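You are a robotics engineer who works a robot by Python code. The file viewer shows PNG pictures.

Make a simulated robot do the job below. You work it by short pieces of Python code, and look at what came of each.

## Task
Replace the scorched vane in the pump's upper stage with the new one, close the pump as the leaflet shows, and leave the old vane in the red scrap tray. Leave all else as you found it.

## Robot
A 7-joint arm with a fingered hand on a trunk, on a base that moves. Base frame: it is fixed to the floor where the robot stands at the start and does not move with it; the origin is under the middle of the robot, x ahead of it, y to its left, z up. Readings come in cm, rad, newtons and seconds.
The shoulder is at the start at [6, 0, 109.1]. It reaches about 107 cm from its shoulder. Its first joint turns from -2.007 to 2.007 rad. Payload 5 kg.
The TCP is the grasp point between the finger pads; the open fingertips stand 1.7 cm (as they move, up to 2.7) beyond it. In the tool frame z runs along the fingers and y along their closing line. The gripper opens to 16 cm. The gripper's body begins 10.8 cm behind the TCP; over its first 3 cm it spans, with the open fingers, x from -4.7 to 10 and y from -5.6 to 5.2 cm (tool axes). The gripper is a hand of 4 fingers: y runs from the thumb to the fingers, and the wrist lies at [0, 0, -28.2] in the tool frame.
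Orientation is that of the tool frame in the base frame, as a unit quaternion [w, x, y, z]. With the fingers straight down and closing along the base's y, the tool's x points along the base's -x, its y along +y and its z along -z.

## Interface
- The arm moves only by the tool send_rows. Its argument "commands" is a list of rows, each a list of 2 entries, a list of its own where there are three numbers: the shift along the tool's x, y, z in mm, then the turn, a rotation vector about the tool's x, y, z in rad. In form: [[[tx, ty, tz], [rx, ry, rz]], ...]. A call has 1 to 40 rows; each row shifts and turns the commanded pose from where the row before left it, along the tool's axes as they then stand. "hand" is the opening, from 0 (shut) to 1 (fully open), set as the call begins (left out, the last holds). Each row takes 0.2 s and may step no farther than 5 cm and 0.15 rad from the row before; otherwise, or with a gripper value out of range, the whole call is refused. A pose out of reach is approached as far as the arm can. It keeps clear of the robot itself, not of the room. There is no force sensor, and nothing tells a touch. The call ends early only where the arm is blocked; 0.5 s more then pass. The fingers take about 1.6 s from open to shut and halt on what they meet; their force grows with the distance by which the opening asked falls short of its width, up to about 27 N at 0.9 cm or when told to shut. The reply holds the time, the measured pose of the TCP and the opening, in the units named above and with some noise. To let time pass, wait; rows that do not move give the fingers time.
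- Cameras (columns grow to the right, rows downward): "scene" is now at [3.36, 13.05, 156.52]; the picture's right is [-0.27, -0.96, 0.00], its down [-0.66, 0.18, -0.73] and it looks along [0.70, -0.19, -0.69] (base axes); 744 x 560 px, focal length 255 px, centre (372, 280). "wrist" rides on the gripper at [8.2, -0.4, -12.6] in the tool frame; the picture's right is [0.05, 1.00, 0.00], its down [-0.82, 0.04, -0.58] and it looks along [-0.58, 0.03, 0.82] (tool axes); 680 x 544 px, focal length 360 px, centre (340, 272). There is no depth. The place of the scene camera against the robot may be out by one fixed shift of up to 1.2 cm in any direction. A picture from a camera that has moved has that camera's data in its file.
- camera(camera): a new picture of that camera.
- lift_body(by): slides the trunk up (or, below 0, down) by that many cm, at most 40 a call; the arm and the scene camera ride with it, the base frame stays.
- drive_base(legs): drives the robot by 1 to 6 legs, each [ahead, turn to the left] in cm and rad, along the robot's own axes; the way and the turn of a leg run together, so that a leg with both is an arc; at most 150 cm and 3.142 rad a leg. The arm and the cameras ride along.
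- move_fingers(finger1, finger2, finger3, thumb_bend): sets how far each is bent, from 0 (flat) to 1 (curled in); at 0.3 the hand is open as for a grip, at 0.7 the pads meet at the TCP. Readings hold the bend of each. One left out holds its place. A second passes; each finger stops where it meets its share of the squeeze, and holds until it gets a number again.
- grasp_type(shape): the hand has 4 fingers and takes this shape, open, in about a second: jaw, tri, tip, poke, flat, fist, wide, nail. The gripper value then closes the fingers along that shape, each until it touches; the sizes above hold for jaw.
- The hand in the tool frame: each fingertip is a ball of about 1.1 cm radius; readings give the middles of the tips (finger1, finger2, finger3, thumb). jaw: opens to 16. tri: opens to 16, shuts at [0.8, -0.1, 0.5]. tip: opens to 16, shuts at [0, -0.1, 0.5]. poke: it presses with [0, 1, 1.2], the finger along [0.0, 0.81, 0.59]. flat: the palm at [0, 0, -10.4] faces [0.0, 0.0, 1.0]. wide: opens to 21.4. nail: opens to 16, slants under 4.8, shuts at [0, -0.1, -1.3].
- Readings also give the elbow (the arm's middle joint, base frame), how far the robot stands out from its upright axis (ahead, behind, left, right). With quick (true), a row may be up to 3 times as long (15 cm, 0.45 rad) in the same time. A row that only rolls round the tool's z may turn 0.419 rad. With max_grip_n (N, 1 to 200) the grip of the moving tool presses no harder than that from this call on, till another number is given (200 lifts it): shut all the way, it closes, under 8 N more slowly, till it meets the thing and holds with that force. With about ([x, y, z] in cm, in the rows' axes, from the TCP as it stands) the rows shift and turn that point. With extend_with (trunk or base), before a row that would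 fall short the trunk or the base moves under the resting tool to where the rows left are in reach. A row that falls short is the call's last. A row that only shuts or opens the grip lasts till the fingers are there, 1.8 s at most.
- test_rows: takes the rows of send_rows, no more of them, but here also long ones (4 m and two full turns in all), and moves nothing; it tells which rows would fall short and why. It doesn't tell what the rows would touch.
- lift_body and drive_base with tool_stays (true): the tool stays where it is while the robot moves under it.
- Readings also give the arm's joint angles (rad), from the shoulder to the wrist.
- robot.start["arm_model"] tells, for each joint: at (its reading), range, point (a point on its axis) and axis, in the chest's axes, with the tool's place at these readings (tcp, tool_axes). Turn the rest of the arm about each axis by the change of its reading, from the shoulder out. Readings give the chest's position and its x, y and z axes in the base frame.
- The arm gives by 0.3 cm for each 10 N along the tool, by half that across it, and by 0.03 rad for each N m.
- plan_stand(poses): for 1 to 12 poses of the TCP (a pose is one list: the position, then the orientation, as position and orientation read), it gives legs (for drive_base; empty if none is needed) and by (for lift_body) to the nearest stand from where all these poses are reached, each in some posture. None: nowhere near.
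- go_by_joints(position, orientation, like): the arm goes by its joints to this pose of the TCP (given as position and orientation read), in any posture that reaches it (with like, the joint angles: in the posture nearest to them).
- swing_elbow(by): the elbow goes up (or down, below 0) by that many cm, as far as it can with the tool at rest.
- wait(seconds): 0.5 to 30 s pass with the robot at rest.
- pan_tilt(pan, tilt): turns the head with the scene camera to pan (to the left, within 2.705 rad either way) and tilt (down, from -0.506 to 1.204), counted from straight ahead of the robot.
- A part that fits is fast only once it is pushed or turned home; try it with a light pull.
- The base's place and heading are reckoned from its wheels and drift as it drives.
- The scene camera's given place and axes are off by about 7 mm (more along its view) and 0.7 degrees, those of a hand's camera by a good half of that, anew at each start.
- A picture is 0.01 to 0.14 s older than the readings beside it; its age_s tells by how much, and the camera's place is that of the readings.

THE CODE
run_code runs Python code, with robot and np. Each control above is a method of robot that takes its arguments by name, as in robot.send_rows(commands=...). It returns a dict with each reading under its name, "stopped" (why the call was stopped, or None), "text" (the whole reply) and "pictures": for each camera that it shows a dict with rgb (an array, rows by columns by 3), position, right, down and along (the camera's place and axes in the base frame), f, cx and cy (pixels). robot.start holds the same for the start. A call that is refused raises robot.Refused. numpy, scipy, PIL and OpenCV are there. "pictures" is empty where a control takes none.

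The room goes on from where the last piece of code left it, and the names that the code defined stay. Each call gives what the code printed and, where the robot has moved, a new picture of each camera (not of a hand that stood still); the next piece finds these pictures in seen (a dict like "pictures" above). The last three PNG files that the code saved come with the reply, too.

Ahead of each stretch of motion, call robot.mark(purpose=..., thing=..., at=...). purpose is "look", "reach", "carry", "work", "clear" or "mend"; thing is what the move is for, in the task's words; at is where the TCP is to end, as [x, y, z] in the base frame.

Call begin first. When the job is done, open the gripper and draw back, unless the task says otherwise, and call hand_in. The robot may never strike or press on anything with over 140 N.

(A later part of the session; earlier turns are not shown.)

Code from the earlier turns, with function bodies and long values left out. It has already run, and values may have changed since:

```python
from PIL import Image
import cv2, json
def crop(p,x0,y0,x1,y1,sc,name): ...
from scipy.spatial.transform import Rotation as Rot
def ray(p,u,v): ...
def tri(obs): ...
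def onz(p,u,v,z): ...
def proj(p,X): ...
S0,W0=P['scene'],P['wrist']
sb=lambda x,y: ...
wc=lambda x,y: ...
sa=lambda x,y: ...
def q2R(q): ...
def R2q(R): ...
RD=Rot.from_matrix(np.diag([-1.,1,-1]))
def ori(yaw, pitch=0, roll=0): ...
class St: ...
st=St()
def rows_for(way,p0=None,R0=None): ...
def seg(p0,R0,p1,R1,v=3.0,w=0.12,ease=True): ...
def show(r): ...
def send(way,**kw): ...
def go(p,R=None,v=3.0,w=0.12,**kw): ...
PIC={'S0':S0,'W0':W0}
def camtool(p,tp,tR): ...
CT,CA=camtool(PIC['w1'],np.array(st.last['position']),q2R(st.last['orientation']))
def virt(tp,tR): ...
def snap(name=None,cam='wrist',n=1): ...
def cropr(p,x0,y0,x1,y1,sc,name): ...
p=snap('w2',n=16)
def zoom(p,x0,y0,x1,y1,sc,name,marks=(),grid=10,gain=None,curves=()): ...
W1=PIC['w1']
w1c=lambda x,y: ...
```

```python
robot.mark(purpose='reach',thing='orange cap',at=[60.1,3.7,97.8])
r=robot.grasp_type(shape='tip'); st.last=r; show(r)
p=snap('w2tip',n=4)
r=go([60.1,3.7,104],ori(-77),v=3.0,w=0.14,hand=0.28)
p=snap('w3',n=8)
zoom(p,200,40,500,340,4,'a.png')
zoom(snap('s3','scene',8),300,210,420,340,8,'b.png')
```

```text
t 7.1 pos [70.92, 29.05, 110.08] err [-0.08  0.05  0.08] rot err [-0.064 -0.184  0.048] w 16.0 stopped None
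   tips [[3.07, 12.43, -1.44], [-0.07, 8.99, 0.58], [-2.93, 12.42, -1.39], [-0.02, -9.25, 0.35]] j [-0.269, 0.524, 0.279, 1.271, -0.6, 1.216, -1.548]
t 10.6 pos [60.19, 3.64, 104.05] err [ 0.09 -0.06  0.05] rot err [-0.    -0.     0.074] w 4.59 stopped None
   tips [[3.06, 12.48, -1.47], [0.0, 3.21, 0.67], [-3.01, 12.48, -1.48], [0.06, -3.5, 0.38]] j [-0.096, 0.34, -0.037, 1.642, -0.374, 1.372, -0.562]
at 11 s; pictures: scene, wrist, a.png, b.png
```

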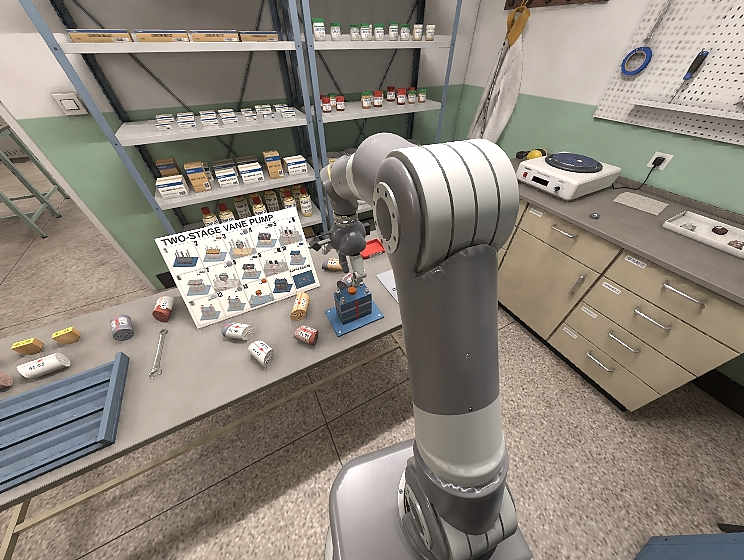

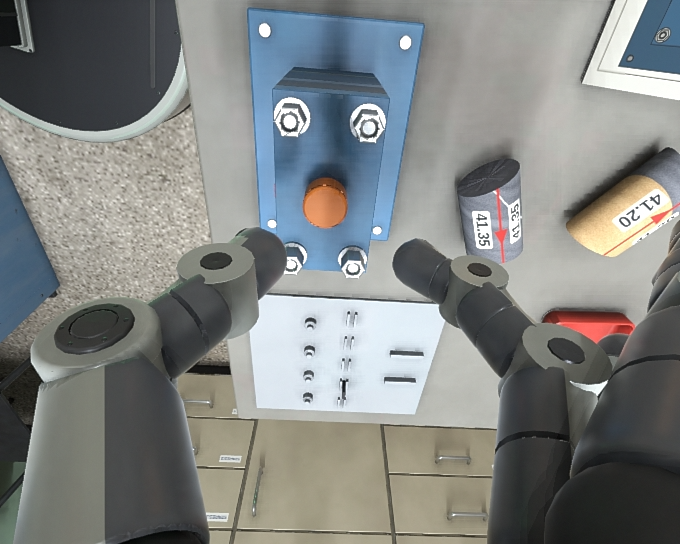

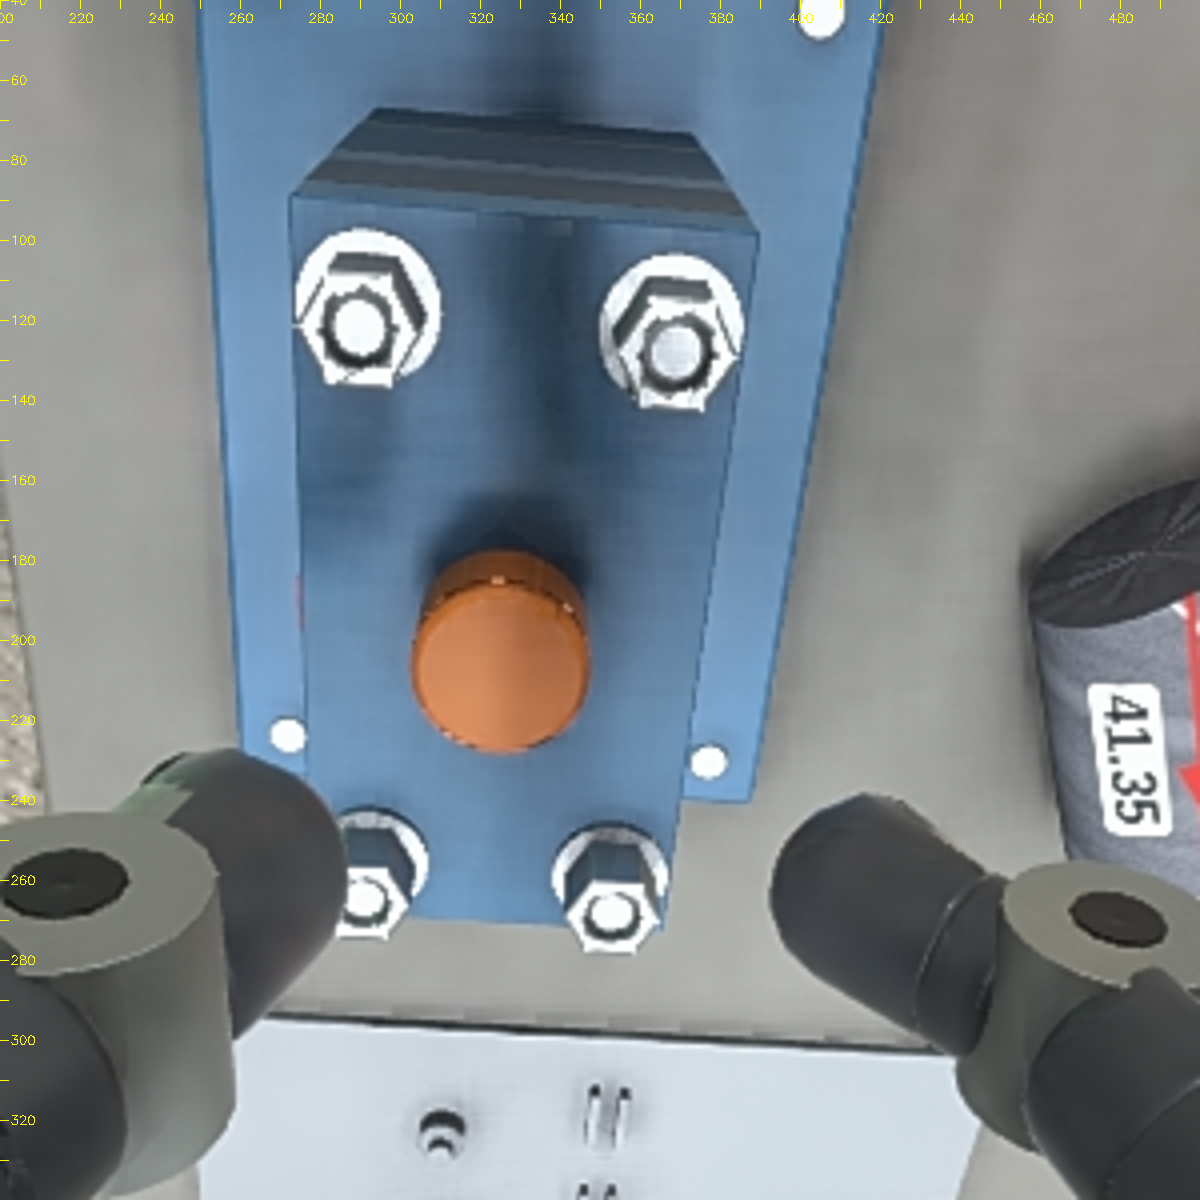

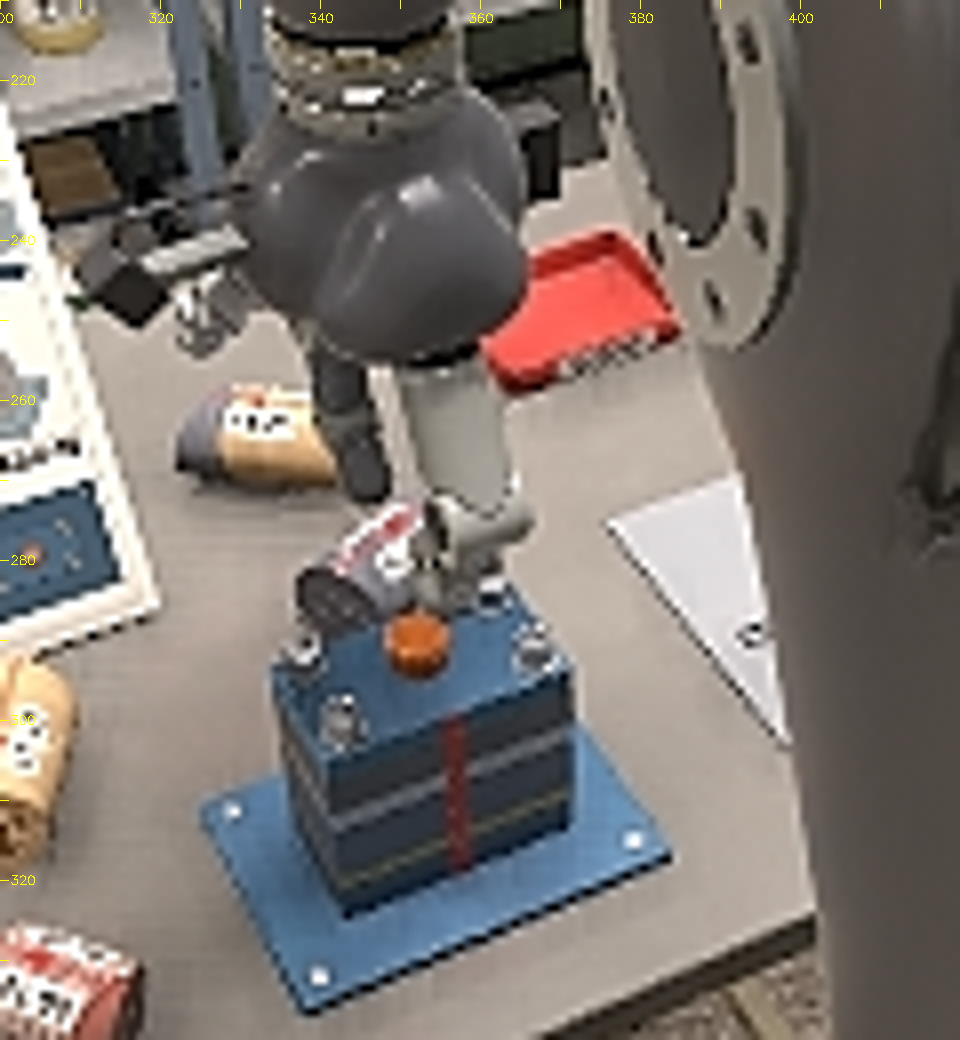

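```python
for n in ('w1','w2','w2tip','w3'):
    p=PIC[n]
    for lab,(tp,tR) in (('read',(p['tp'],p['tR'])),('cmd',(p['cp'],p['cR']))):
        t,A=camtool(p,tp,tR); print(n,lab,t,np.degrees(Rot.from_matrix(A.T@CA).as_rotvec()))
print(seen['wrist']['position'],PIC['w3']['position'],seen['wrist']['along'],PIC['w3']['along'])
W3=PIC['w3']
zoom(W3,240,0,440,150,6,'a.png')
zoom(W3,240,170,440,290,6,'b.png')
zoom(W3,230,285,460,425,6,'c.png')
```

```text
w1 read [  7.996  -0.493 -12.552] [-0.  0.  0.]
w1 cmd [  8.039  -0.412 -12.56 ] [0.341 0.039 0.029]
w2 read [  8.117  -0.618 -12.312] [ 0.02   0.009 -0.21 ]
w2 cmd [  8.121  -0.521 -12.427] [ 0.098  0.086 -0.161]
w2tip read [  8.083  -0.618 -12.342] [-0.068  0.193 -0.074]
w2tip cmd [  8.153  -0.545 -12.417] [ 0.013  0.029 -0.154]
w3 read [  8.15   -0.438 -12.43 ] [ 0.13   0.119 -0.204]
w3 cmd [  8.071  -0.374 -12.48 ] [ 0.13   0.119 -0.278]
[ 57.92  11.48 116.48] [ 57.92  11.48 116.48] [ 0.158 -0.554 -0.817] [ 0.158 -0.554 -0.817]
at 11 s; pictures: a.png, b.png, c.png
```

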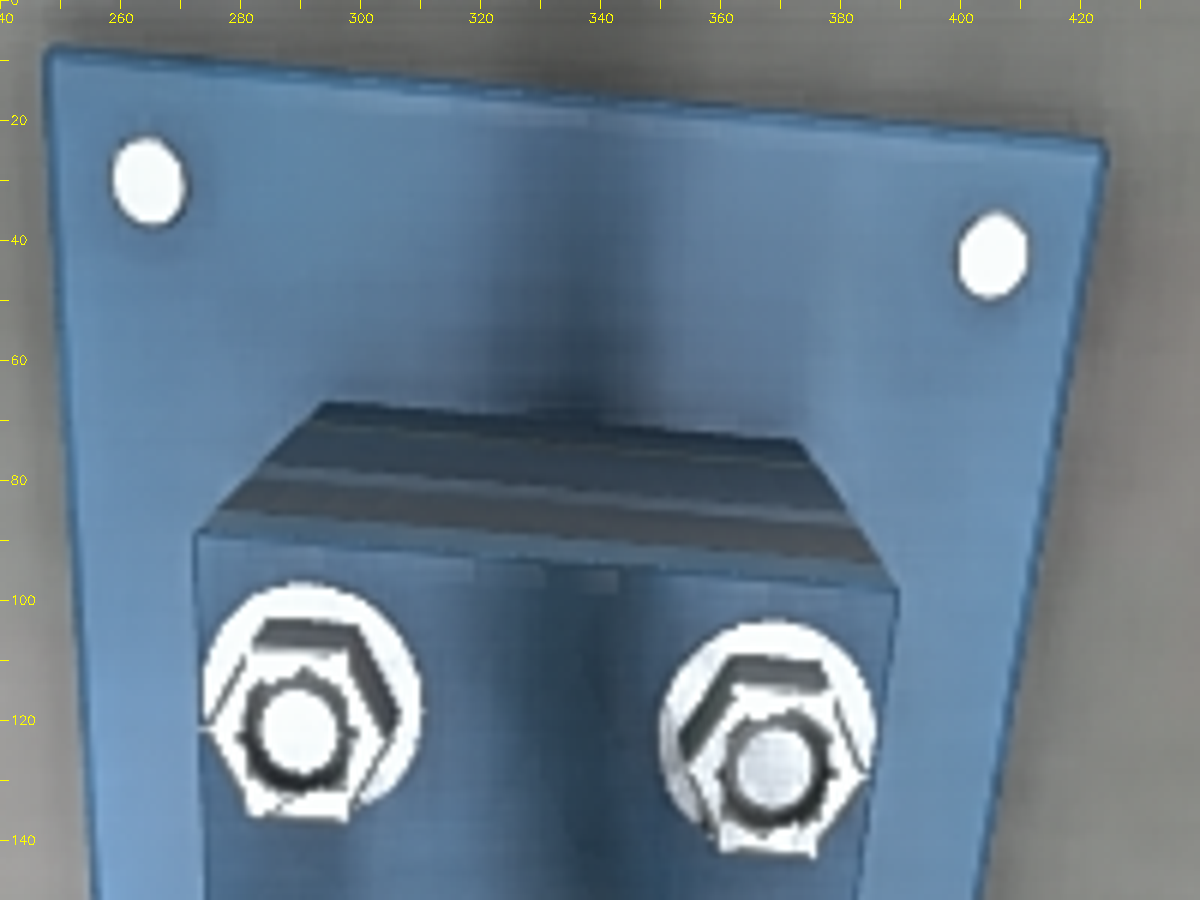

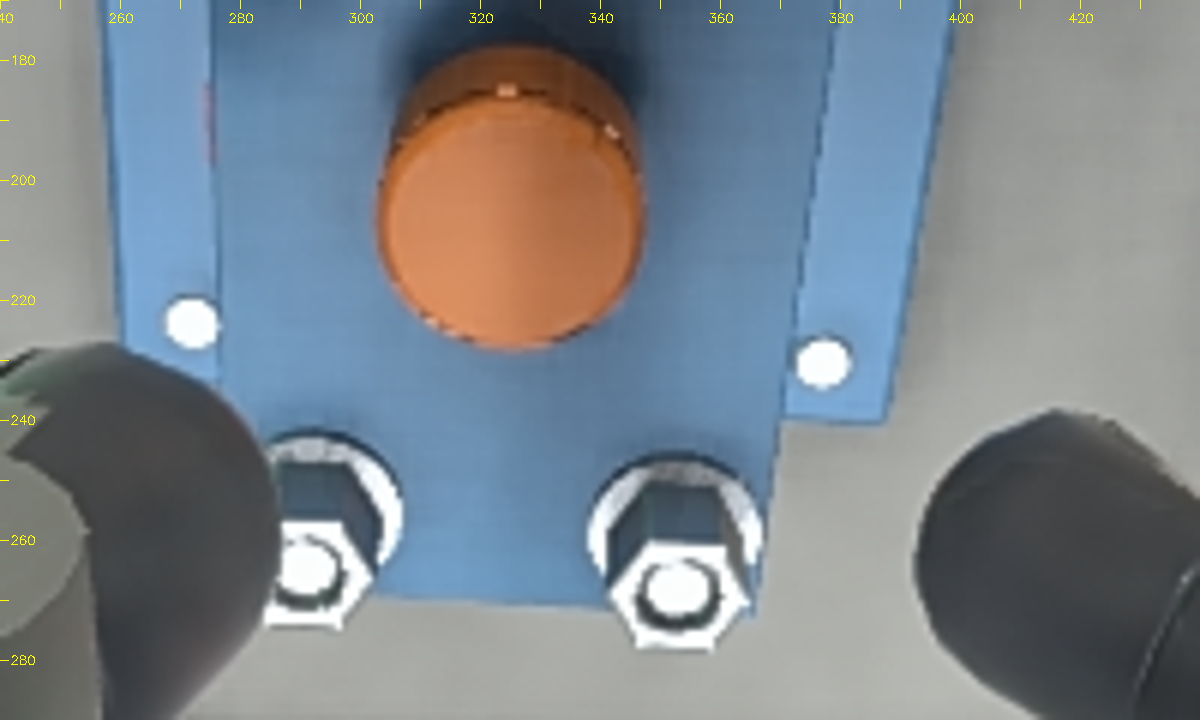

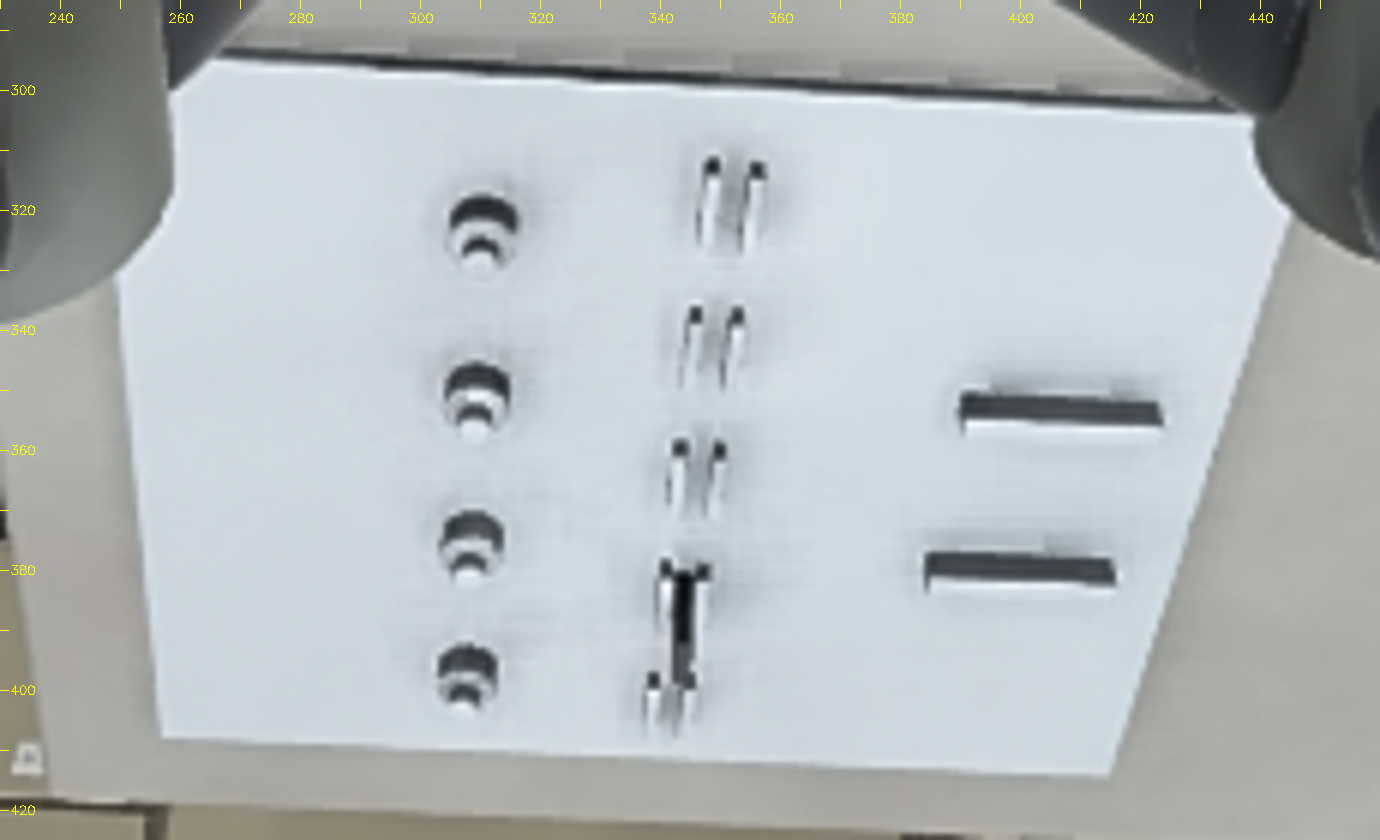

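```python
from scipy.optimize import least_squares
W0.update(tp=np.array(robot.start['position']),tR=q2R(robot.start['orientation']),cp=np.array([43.62,-25.29,112.0]),cR=RD)
def orth(A):
    u,s,vt=np.linalg.svd(A); return u@vt
def camR(p): return Rot.from_matrix(orth(np.array([p['right'],p['down'],p['along']]).T))   # camera->base
names=['W0','w1','w2','w2tip','w3']
T0=np.mean([PIC[n]['tR'].inv().apply(PIC[n]['position']-PIC[n]['tp']) for n in names],0)
R0=Rot.concatenate([PIC[n]['tR'].inv()*camR(PIC[n]) for n in names]).mean()
print(T0,R0.as_matrix().T)
def toolpose(p,wc=1.0):
    Rc=camR(p)*R0.inv()
    R=Rot.concatenate([p['tR'],Rc,p['cR']]).mean(weights=[1,1,wc])
    pc=p['position']-R.apply(T0)
    return (p['tp']+pc+wc*p['cp'])/(2+wc),R
def blob(p,u,v,r,bright=True,it=3,ch=0):
    g=p['rgb'][...,ch].astype(float); 
    if not bright: g=255-g
    yy,xx=np.mgrid[:g.shape[0],:g.shape[1]]+.5
    for i in range(it):
        d=np.hypot(xx-u,yy-v); m=d<r
        hi=np.median(g[d<r*.4]); lo=np.median(g[(d<r)&(d>r-1.3)])
        w=np.clip((g-lo)/(hi-lo)*2-.5,0,1)*m
        u,v=(w*xx).sum()/w.sum(),(w*yy).sum()/w.sum()
    return round(u,2),round(v,2)
OBS=[]  # (picture, point name, u, v, sigma)
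def ob(n,k,u,v,s=.4): OBS.append((n,k,u,v,s))
for n,k,u,v,rr in [('w1','bNR',257.3,126.3,7.5),('w1','bNL',426.5,138.5,7.5),('w3','bNL',264.8,30.2,9.5),('w3','bFL',405.5,42.7,9.5),('w3','bNR',272,223.7,6.5),('w3','bFR',377.2,230.5,6.5),('W0','bNR',506.3,243.1,5),('W0','bFR',498.6,303.4,4.5)]:
    b=blob(PIC[n],u,v,rr); print(n,k,u,v,b); ob(n,k,*b,.3)
for n,k,u,v in [('w1','sNR',277,218),('w1','sNL',402.2,226.2),('w1','sFR',278.8,266.3),('w1','sFL',393.2,272.7),('w3','sNL',289.8,121.8),('w3','sFL',368.8,128),('w3','sNR',291,264.5),('w3','sFR',353,268),
  ('w1','cNR',262.2,194.8),('w1','cNL',418.8,204.5),('w1','cFR',265.7,266.3),('w1','cFL',405,274.7),('w1','lNR',282,150.7),('w1','lNL',399.8,159),
  ('w3','cNL',272.5,88.8),('w3','cFL',389.8,98.7),('w3','cFR',366,272.7),('w3','lNL',293.7,66.8),('w3','lFL',373.3,73.3),
  ('w1','pNR',243.8,111.8),('w1','pNL',441,125.5),('w1','pFR',253,234.5),('w1','pFL',415.5,244.5),('w3','pNL',247.5,8.5),('w3','pFL',424.7,24.5),('w3','pFR',387.7,240.7)]: ob(n,k,u,v,.4)
zoom(W0,255,215,545,380,5,'a.png')
zoom(W1,0,55,210,300,5,'b.png')
```

```text
[  8.092  -0.521 -12.43 ] [[ 0.052  0.999  0.001]
 [-0.816  0.043 -0.576]
 [-0.576  0.029  0.817]]
w1 bNR 257.3 126.3 (np.float64(257.35), np.float64(126.43))
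w1 bNL 426.5 138.5 (np.float64(426.92), np.float64(138.48))
w3 bNL 264.8 30.2 (np.float64(264.68), np.float64(30.29))
w3 bFL 405.5 42.7 (np.float64(405.51), np.float64(42.72))
w3 bNR 272 223.7 (np.float64(272.07), np.float64(223.99))
w3 bFR 377.2 230.5 (np.float64(377.19), np.float64(230.69))
W0 bNR 506.3 243.1 (np.float64(506.25), np.float64(243.28))
W0 bFR 498.6 303.4 (np.float64(498.8), np.float64(303.92))
at 11 s; pictures: a.png, b.png
```

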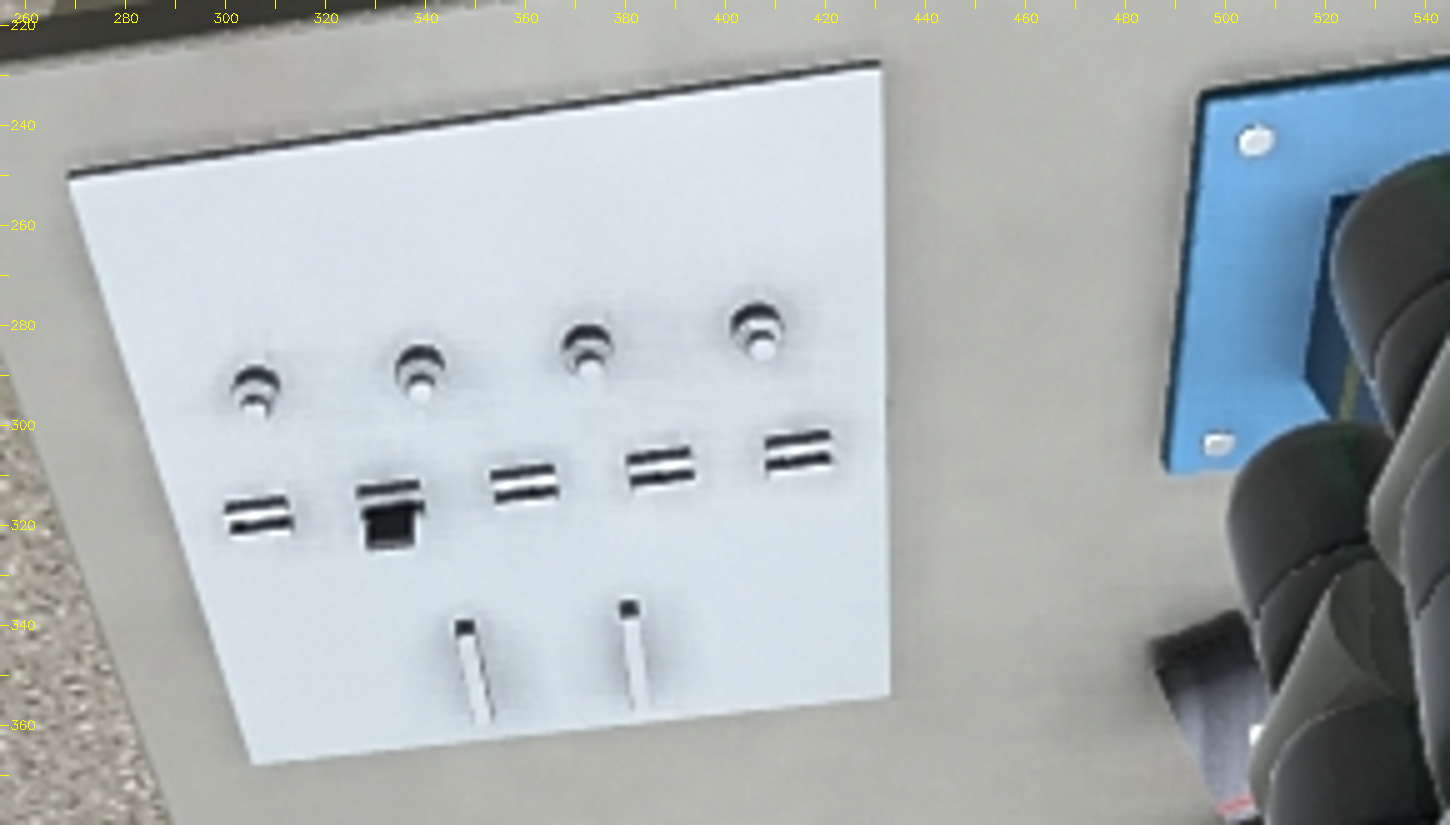

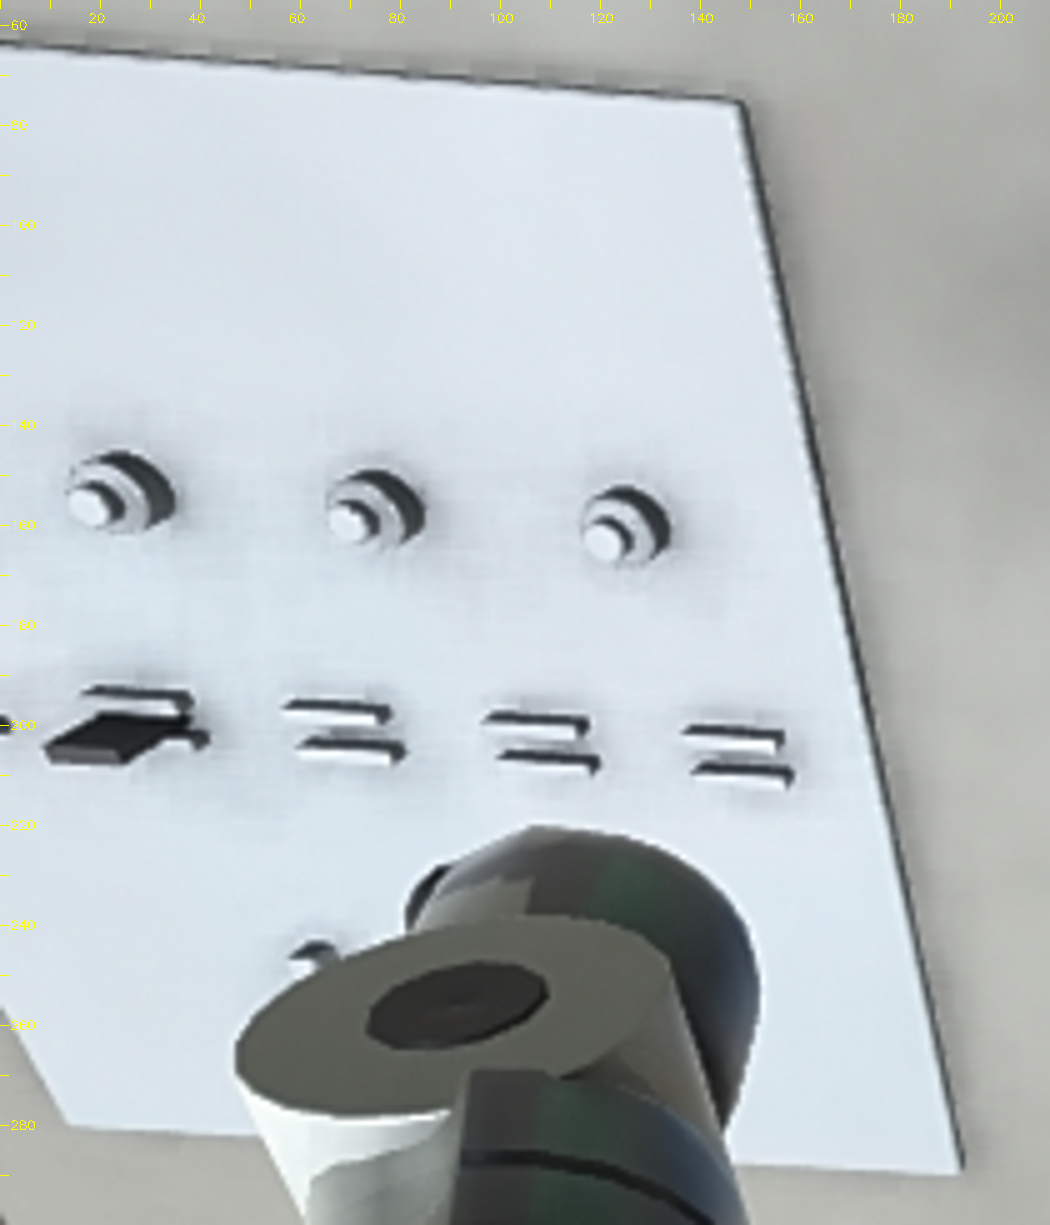

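```python
z0=lambda x,y:(255+x/5,215+y/5); z1=lambda x,y:(x/5,55+y/5); z3=lambda x,y:(230+x/6,285+y/6)
for k,xy in dict(BNR=(69,181),BNL=(881,67),BFL=(890,694),BFR=(252,765),pin1=(762,347),pin2=(590,369),pin3=(421,390),pin4=(254,411),pNR=(1203,100),pFR=(1171,473)).items(): ob('W0',k,*z0(*xy),.5)
for k,xy in dict(BNL=(739,103),BFL=(960,1174),BFR=(69,1124),pin1=(603,543),pin2=(347,524),pin3=(89,509),vane=(88,756)).items(): ob('w1',k,*z1(*xy),.5)
for k,xy in dict(BNR=(162,737),BFR=(1109,775),pin1=(479,262),pin2=(474,428),pin3=(468,575),pin4=(463,708)).items(): ob('w3',k,*z3(*xy),.5)
ob('W0','vane',*z0(390,544),.6)
ob('w1','cap',338.2,250,.6); ob('w3','cap',325.1,207.5,.6)
SG={'N':-1,'F':1,'R':-1,'L':1}
PAR=dict(px=60,py=3.5,yaw=13,sa=1.9,sb=4.3,sz=97.3,ca=3,cb=5.5,cz=96,pz=86.6,pa=6,pb=8.5,ba=4.8,bb=7.3,bz=86.8,Bx=68,By=-21,Ba=11,Bb=10,Bz=86.4)
def PF(a,b,z,P_=None):
    q=P_ or PAR; c,s=np.cos(np.radians(q['yaw'])),np.sin(np.radians(q['yaw']))
    return np.array([q['px']+c*a-s*b,q['py']+s*a+c*b,z])
def toPF(X):
    q=PAR; c,s=np.cos(np.radians(q['yaw'])),np.sin(np.radians(q['yaw'])); d=np.array(X)-[q['px'],q['py'],0]
    return np.array([c*d[0]+s*d[1],-s*d[0]+c*d[1],d[2]])
def model(k,q):
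    if len(k)==3 and k[1] in 'NF' and k[2] in 'RL':
        a,b=SG[k[1]],SG[k[2]]; t=k[0]
        if t=='s': return PF(a*q['sa'],b*q['sb'],q['sz'],q)
        if t=='c': return PF(a*q['ca'],b*q['cb'],q['cz'],q)
        if t=='l': return PF(a*q['ca'],b*q['cb'],q['pz'],q)
        if t=='p': return PF(a*q['pa'],b*q['pb'],q['pz'],q)
        if t=='b': return PF(a*q['ba'],b*q['bb'],q['bz'],q)
        if t=='B': return PF(a*q['Ba'],b*q['Bb'],q['Bz'],dict(px=q['Bx'],py=q['By'],yaw=q['yaw']))
    return None
CAL=dict(t=T0.copy(),R=R0); PTS={}; VP={}
def mkcam(tp,tR,t=None,R=None):
    t=CAL['t'] if t is None else t; R=CAL['R'] if R is None else R
    M=(tR*R).as_matrix()
    return dict(position=tp+tR.apply(t),right=M[:,0],down=M[:,1],along=M[:,2],f=360.4,cx=340,cy=272)
EXTRA=[]
def BA(sp=.04,sr=.09,verbose=True):
    views=sorted({o[0] for o in OBS}); keys=list(PAR); free=sorted({o[1] for o in OBS if model(o[1],PAR) is None})
    TP={n:toolpose(PIC[n]) for n in views}
    for k in free:
        if k not in PTS: PTS[k]=tri([(PIC[o[0]],o[2],o[3]) for o in OBS if o[1]==k])[0]
    x0=np.r_[CAL['t']-T0,np.degrees((R0.inv()*CAL['R']).as_rotvec()),[PAR[k] for k in keys],np.concatenate([PTS[k] for k in free]),np.zeros(6*len(views))]
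    def un(x):
        t=T0+x[:3];R=R0*Rot.from_rotvec(np.radians(x[3:6]));i=6
        q=dict(zip(keys,x[i:i+len(keys)]));i+=len(keys)
        pts={k:x[i+3*j:i+3*j+3] for j,k in enumerate(free)};i+=3*len(free)
        d=x[i:].reshape(-1,6)
        vp={n:(TP[n][0]+d[j,:3],Rot.from_rotvec(np.radians(d[j,3:]))*TP[n][1]) for j,n in enumerate(views)}
        return t,R,q,pts,d,vp
    def res(x):
        t,R,q,pts,d,vp=un(x); cams={n:mkcam(*vp[n],t,R) for n in views}; out=[]
        for n,k,u,v,s in OBS:
            X=pts[k] if k in pts else model(k,q)
            out+=list((proj(cams[n],X)-[u,v])/s)
        ex=[e for f in EXTRA for e in f(t,R,q,pts,vp)]
        return np.r_[out,x[:3]/.3,x[3:6]/.4,(d[:,:3]/sp).ravel(),(d[:,3:]/sr).ravel(),ex]
    s=least_squares(res,x0,loss='soft_l1',f_scale=2)
    t,R,q,pts,d,vp=un(s.x); CAL.update(t=t,R=R); PAR.update(q); PTS.update(pts); VP.update(vp)
    sd=np.sqrt(np.diag(np.linalg.pinv(s.jac.T@s.jac)))
    if verbose:
        print('t',t,'dr',s.x[3:6],'sd',sd[:6]); print({k:(round(q[k],3),round(sd[6+i],3)) for i,k in enumerate(keys)})
        for k in free: print(k,pts[k],toPF(pts[k]))
        for j,n in enumerate(views): print(n,d[j])
        e=s.fun[:2*len(OBS)].reshape(-1,2); print('rms',np.sqrt((e**2).mean()),[(OBS[i][:2],e[i].round(1).tolist()) for i in np.where(np.abs(e).max(1)>2.2)[0]])
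BA()
```

```text
t [  8.274  -0.579 -12.429] dr [ 0.238  0.256 -0.028] sd [0.08  0.06  0.3   0.102 0.101 0.133]
{'px': (np.float64(59.322), np.float64(0.045)), 'py': (np.float64(3.517), np.float64(0.047)), 'yaw': (np.float64(12.099), np.float64(0.153)), 'sa': (np.float64(1.893), np.float64(0.012)), 'sb': (np.float64(4.103), np.float64(0.02)), 'sz': (np.float64(98.247), np.float64(0.31)), 'ca': (np.float64(2.876), np.float64(0.015)), 'cb': (np.float64(5.273), np.float64(0.022)), 'cz': (np.float64(96.956), np.float64(0.311)), 'pz': (np.float64(86.949), np.float64(0.322)), 'pa': (np.float64(5.916), np.float64(0.025)), 'pb': (np.float64(8.417), np.float64(0.033)), 'ba': (np.float64(4.804), np.float64(0.02)), 'bb': (np.float64(7.306), np.float64(0.028)), 'bz': (np.float64(87.181), np.float64(0.32)), 'Bx': (np.float64(67.65), np.float64(0.079)), 'By': (np.float64(-21.241), np.float64(0.073)), 'Ba': (np.float64(10.908), np.float64(0.04)), 'Bb': (np.float64(9.94), np.float64(0.038)), 'Bz': (np.float64(86.663), np.float64(0.319))}
cap [59.318  3.515 98.675] [-0.004 -0.001 98.675]
pin1 [ 62.382 -15.657  87.916] [ -1.027 -19.39   87.916]
pin2 [ 63.294 -19.962  87.915] [ -1.037 -23.79   87.915]
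pin3 [ 64.221 -24.243  87.936] [ -1.029 -28.17   87.936]
pin4 [ 65.102 -28.546  87.944] [ -1.069 -32.563  87.944]
vane [ 69.011 -24.819  88.527] [  3.535 -29.738  88.527]
W0 [-0.002  0.005  0.011  0.047  0.003 -0.037]
w1 [ 0.001 -0.007  0.002 -0.06   0.025 -0.01 ]
w3 [ 0.     0.001 -0.013 -0.028 -0.021  0.057]
rms 0.6071654006613343 [(('W0', 'pNR'), [2.3, 0.9])]
at 11 s; pictures: none, as the robot has not moved
```

```python
def toolcam(t=None,R=None): return mkcam(np.zeros(3),Rot.identity(),t,R)
def sph(cam,c,r):
    d=np.array(c)-cam['position'];L=np.linalg.norm(d);d/=L
    e1=np.cross(d,[0.3,0.2,1]);e1/=np.linalg.norm(e1);e2=np.cross(d,e1)
    a=np.linspace(0,2*np.pi,60)[:,None]; s=r/L
    return proj(cam,cam['position']+d*np.sqrt(1-s*s)+s*(e1*np.cos(a)+e2*np.sin(a)))
def circ(cam,c,r,n=(0,0,1),N=60,ph=0):
    n=np.array(n,float);n/=np.linalg.norm(n); e1=np.cross([0,1,0],n) if abs(n[1])<.9 else np.cross([1,0,0],n); e1/=np.linalg.norm(e1);e2=np.cross(n,e1)
    a=np.linspace(0,2*np.pi,N+1)[:,None]+ph
    return proj(cam,np.array(c)+r*(e1*np.cos(a)+e2*np.sin(a)))
tc=toolcam()
zoom(W3,160,200,540,380,4,'a.png',curves=[sph(tc,W3['tips'][1],1.1),sph(tc,W3['tips'][3],1.2)],gain=.6)
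p=PIC['w2tip']
zoom(p,40,195,200,330,7,'b.png',curves=[sph(tc,[0,-9.22,.38],1.2)],gain=.6)
zoom(PIC['w2'],480,160,680,360,5.5,'c.png',curves=[sph(tc,[x,9.0,.62],1.1) for x in(-3,0,3)],gain=.6)
```

```text
at 11 s; pictures: a.png, b.png, c.png
```

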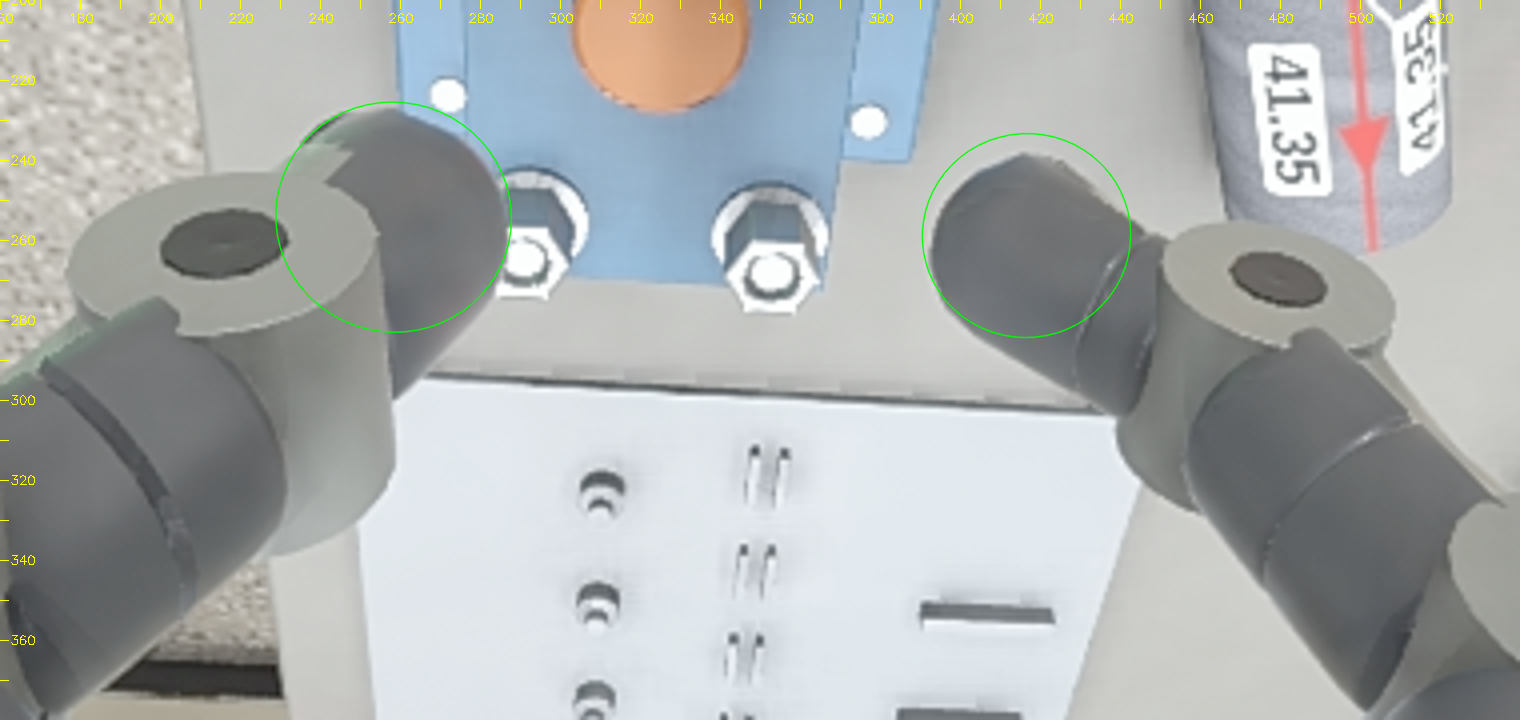

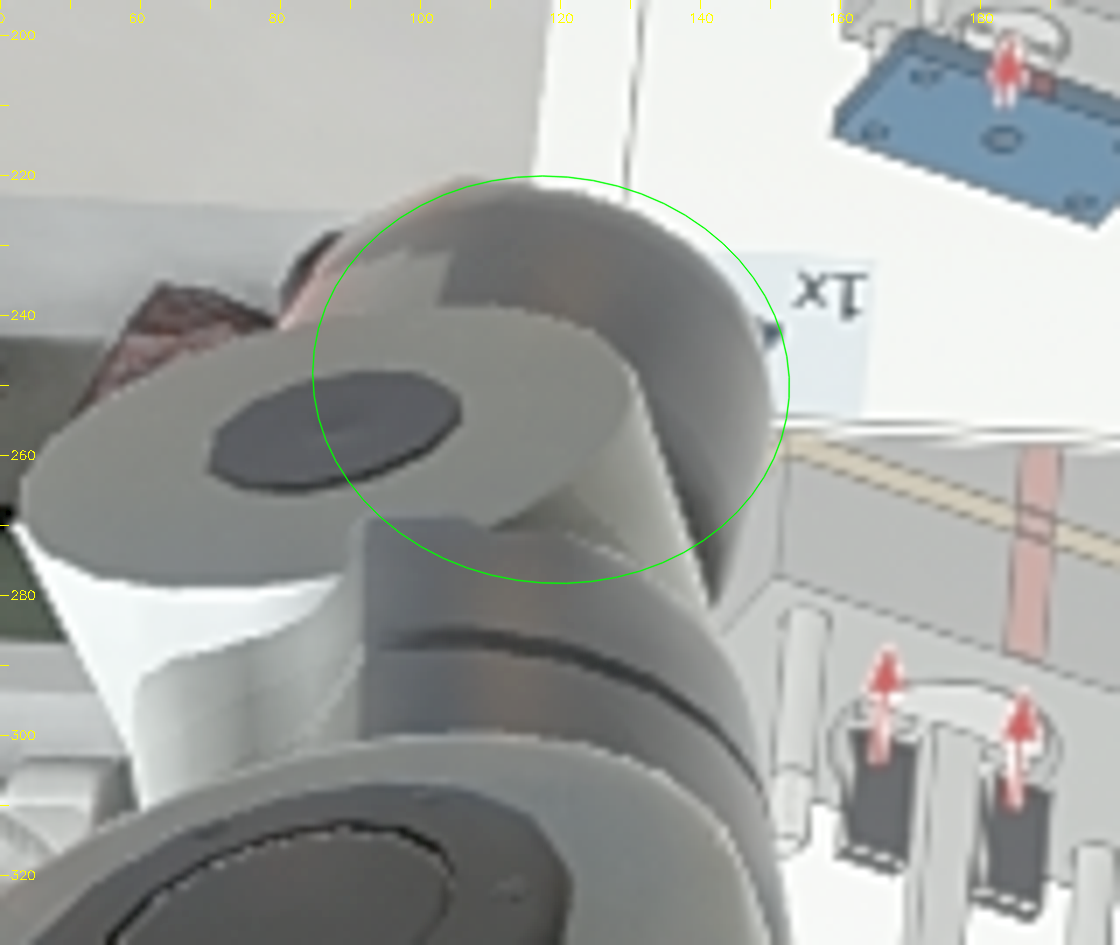

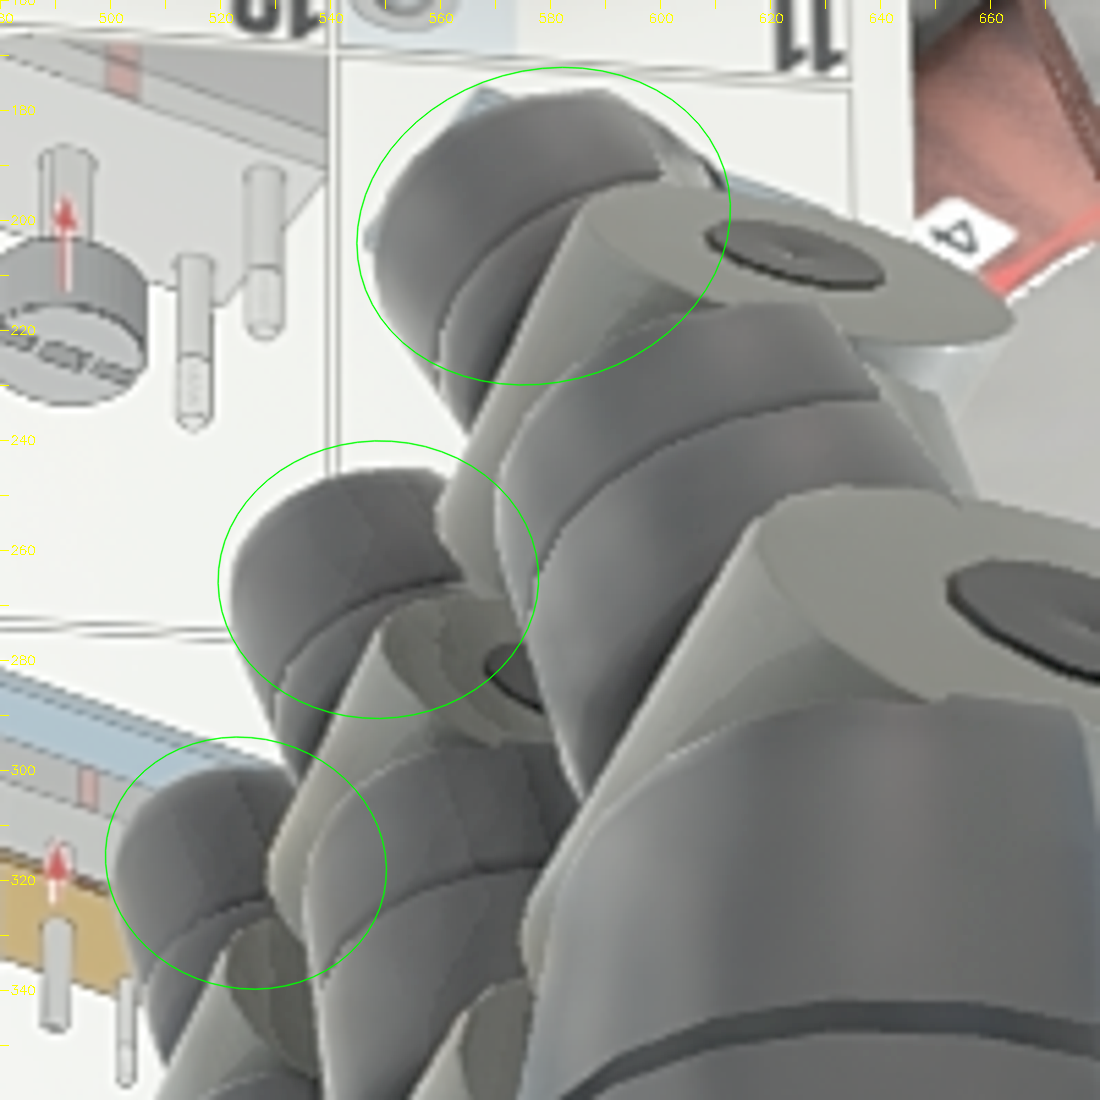

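```python
def onx(cam,u,v,x):
    o,d=ray(cam,u,v);return o+d*(x-o[0])/d[0]
for x in (1.0,1.2,1.4):
    print(x,'f2 dist',onx(tc,479.5,270,x),'f2 mid',onx(tc,566,350,x),'th dist',onx(tc,216,260.7,x),'th mid',onx(tc,93,329,x))
# joint disc on finger 1 and thumb in the open jaw
print([onx(tc,624,206.3,3+x) for x in (1,1.2,1.4)],[onx(tc,91.5,256,x) for x in (1.2,1.4,1.6)])
def vcam(n):
    return mkcam(*(VP[n] if n in VP else toolpose(PIC[n])))
def hexa(cam,c,af,ph):
    a=np.radians(PAR['yaw']+ph+60*np.arange(7))[:,None]
    return proj(cam,np.array(c)+af/np.sqrt(3)*np.c_[np.cos(a),np.sin(a),0*a])
def nutcurves(cam,k,zt,zw,af=1.3,rw=.9,ph=0):
    a,b=SG[k[0]]*PAR['sa'],SG[k[1]]*PAR['sb']
    return [hexa(cam,PF(a,b,zt),af,ph),hexa(cam,PF(a,b,zw),af,ph),circ(cam,PF(a,b,zw),rw),circ(cam,PF(a,b,PAR['cz']),rw)]
cz=PAR['cz']
for n,box,f in (('w1',(255,190,425,290),'a.png'),('w3',(265,85,395,285),'b.png')):
    cam=vcam(n); cv=sum([nutcurves(cam,k,cz+1.45,cz+.25) for k in('NR','NL','FR','FL')],[])
    cv+=[circ(cam,PF(0,0,cz),1.2),circ(cam,PF(0,0,cz+1.6),1.2)]
    zoom(PIC[n],*box,9 if n=='w1' else 7,f,curves=cv)
```

```text
1.0 f2 dist [ 1.     5.012 -1.487] f2 mid [ 1.     6.23  -5.368] th dist [ 1.    -4.586 -1.635] th mid [ 1.    -6.918 -5.233]
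1.2 f2 dist [ 1.2    4.858 -1.788] f2 mid [ 1.2    6.042 -5.563] th dist [ 1.2   -4.476 -1.932] th mid [ 1.2   -6.744 -5.431]
1.4 f2 dist [ 1.4    4.704 -2.089] f2 mid [ 1.4    5.855 -5.757] th dist [ 1.4   -4.366 -2.229] th mid [ 1.4   -6.569 -5.629]
[array([ 4.   ,  8.568, -2.052]), array([ 4.2  ,  8.14 , -2.538]), array([ 4.4  ,  7.712, -3.023])] [array([ 1.2  , -8.683, -1.978]), array([ 1.4  , -8.454, -2.274]), array([ 1.6  , -8.225, -2.569])]
at 11 s; pictures: a.png, b.png
```

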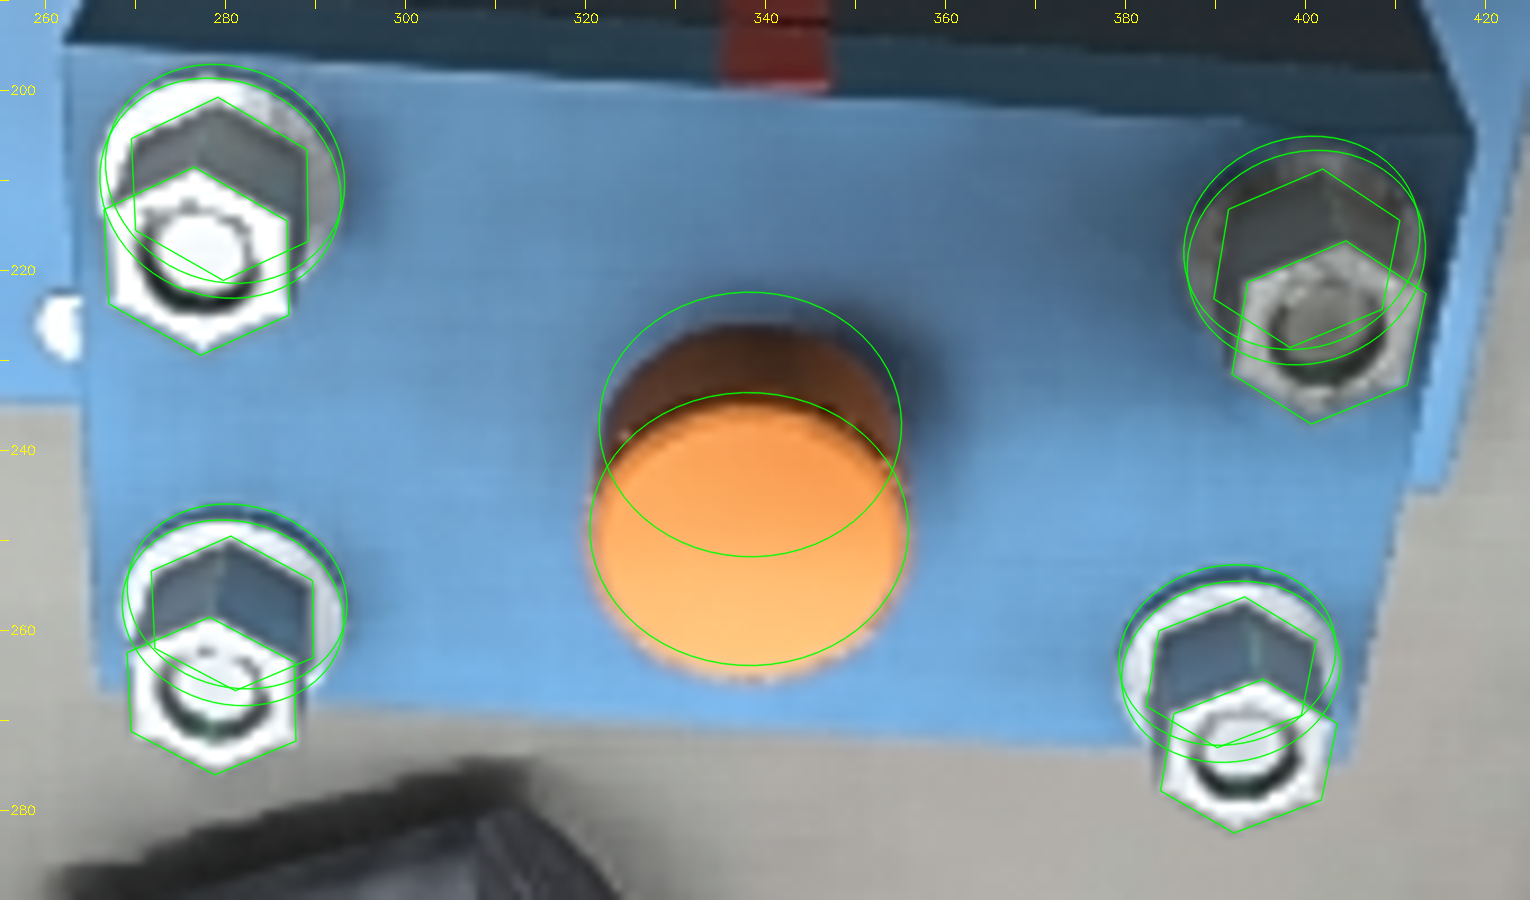

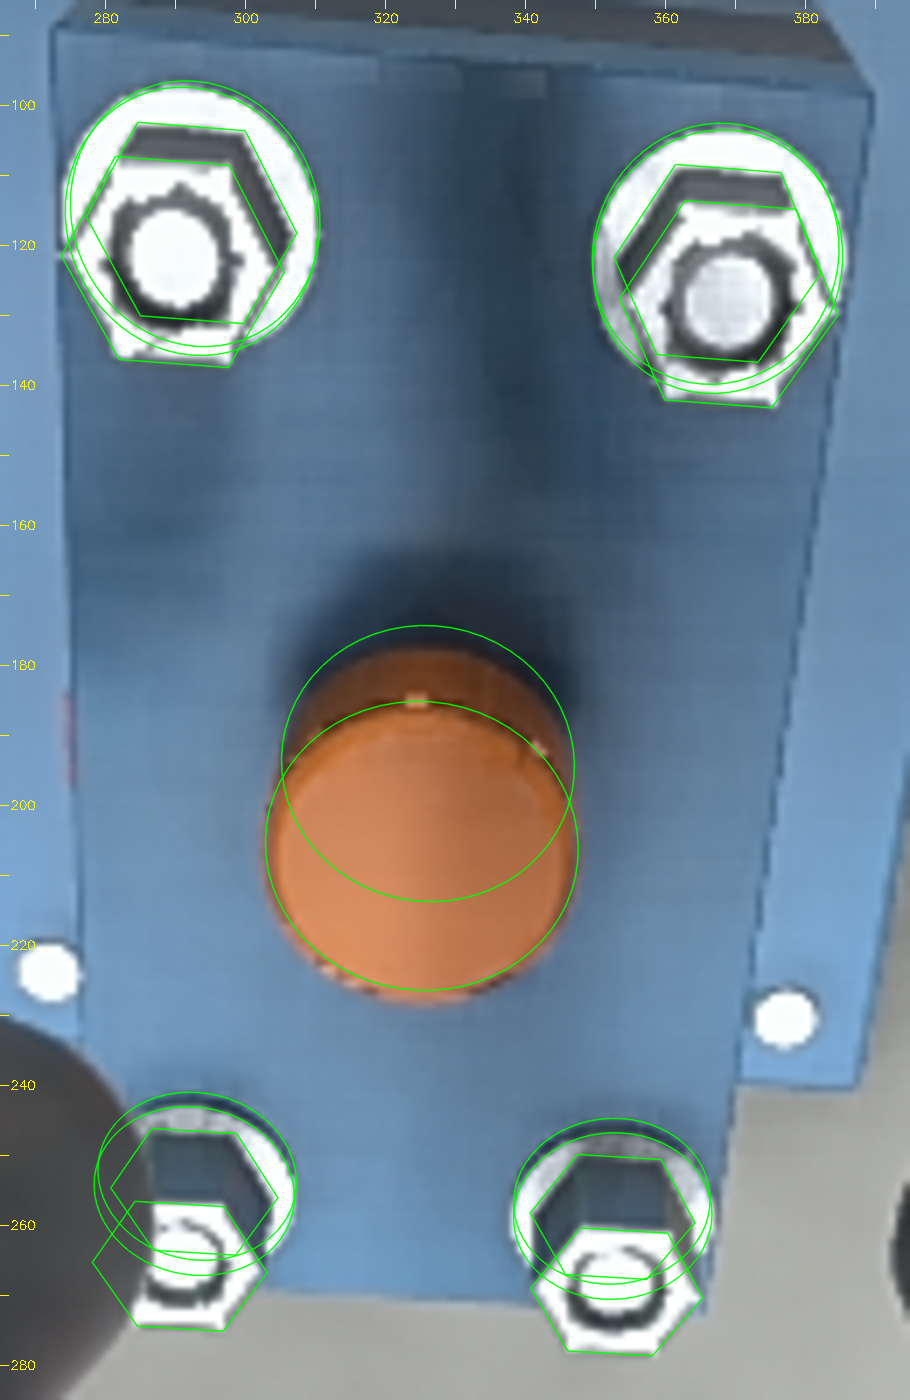

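```python
YAW=PAR['yaw']
def tcp_for(X,R,g=(0,-0.08,0)): return np.array(X,float)-R.apply(g)
R=ori(YAW-90)
tgt=tcp_for(PF(0,0,98.7),R)
robot.mark(purpose='reach',thing='orange cap',at=tgt.tolist())
way=seg(st.p,st.R,tgt+[0,0,2.2],R,v=1.5,ease=False)+seg(tgt+[0,0,2.2],R,tgt,R,v=.8)
r=send(way,hand=0.23)
p=snap('w4',n=8)
cam=vcam('w4')
cv=sum([nutcurves(cam,k,cz+1.45,cz+.25) for k in('NR','NL','FR','FL')],[])+[circ(cam,PF(0,0,cz+.45),1.2),circ(cam,PF(0,0,cz+1.75),1.2),sph(tc,p['tips'][1],1.1),sph(tc,p['tips'][3],1.2)]
zoom(p,220,110,470,370,5,'a.png',curves=cv)
```

```text
t 12.2 pos [59.45, 3.26, 98.74] err [ 0.05  -0.274  0.04 ] rot err [0.055 0.25  0.08 ] w 3.68 stopped None
   tips [[3.02, 12.38, -1.55], [-0.07, 2.98, 0.62], [-2.93, 12.45, -1.41], [-0.07, -3.07, 0.42]] j [-0.094, 0.374, -0.037, 1.735, -0.319, 1.218, -0.497]
at 12 s; pictures: scene, wrist, a.png
```

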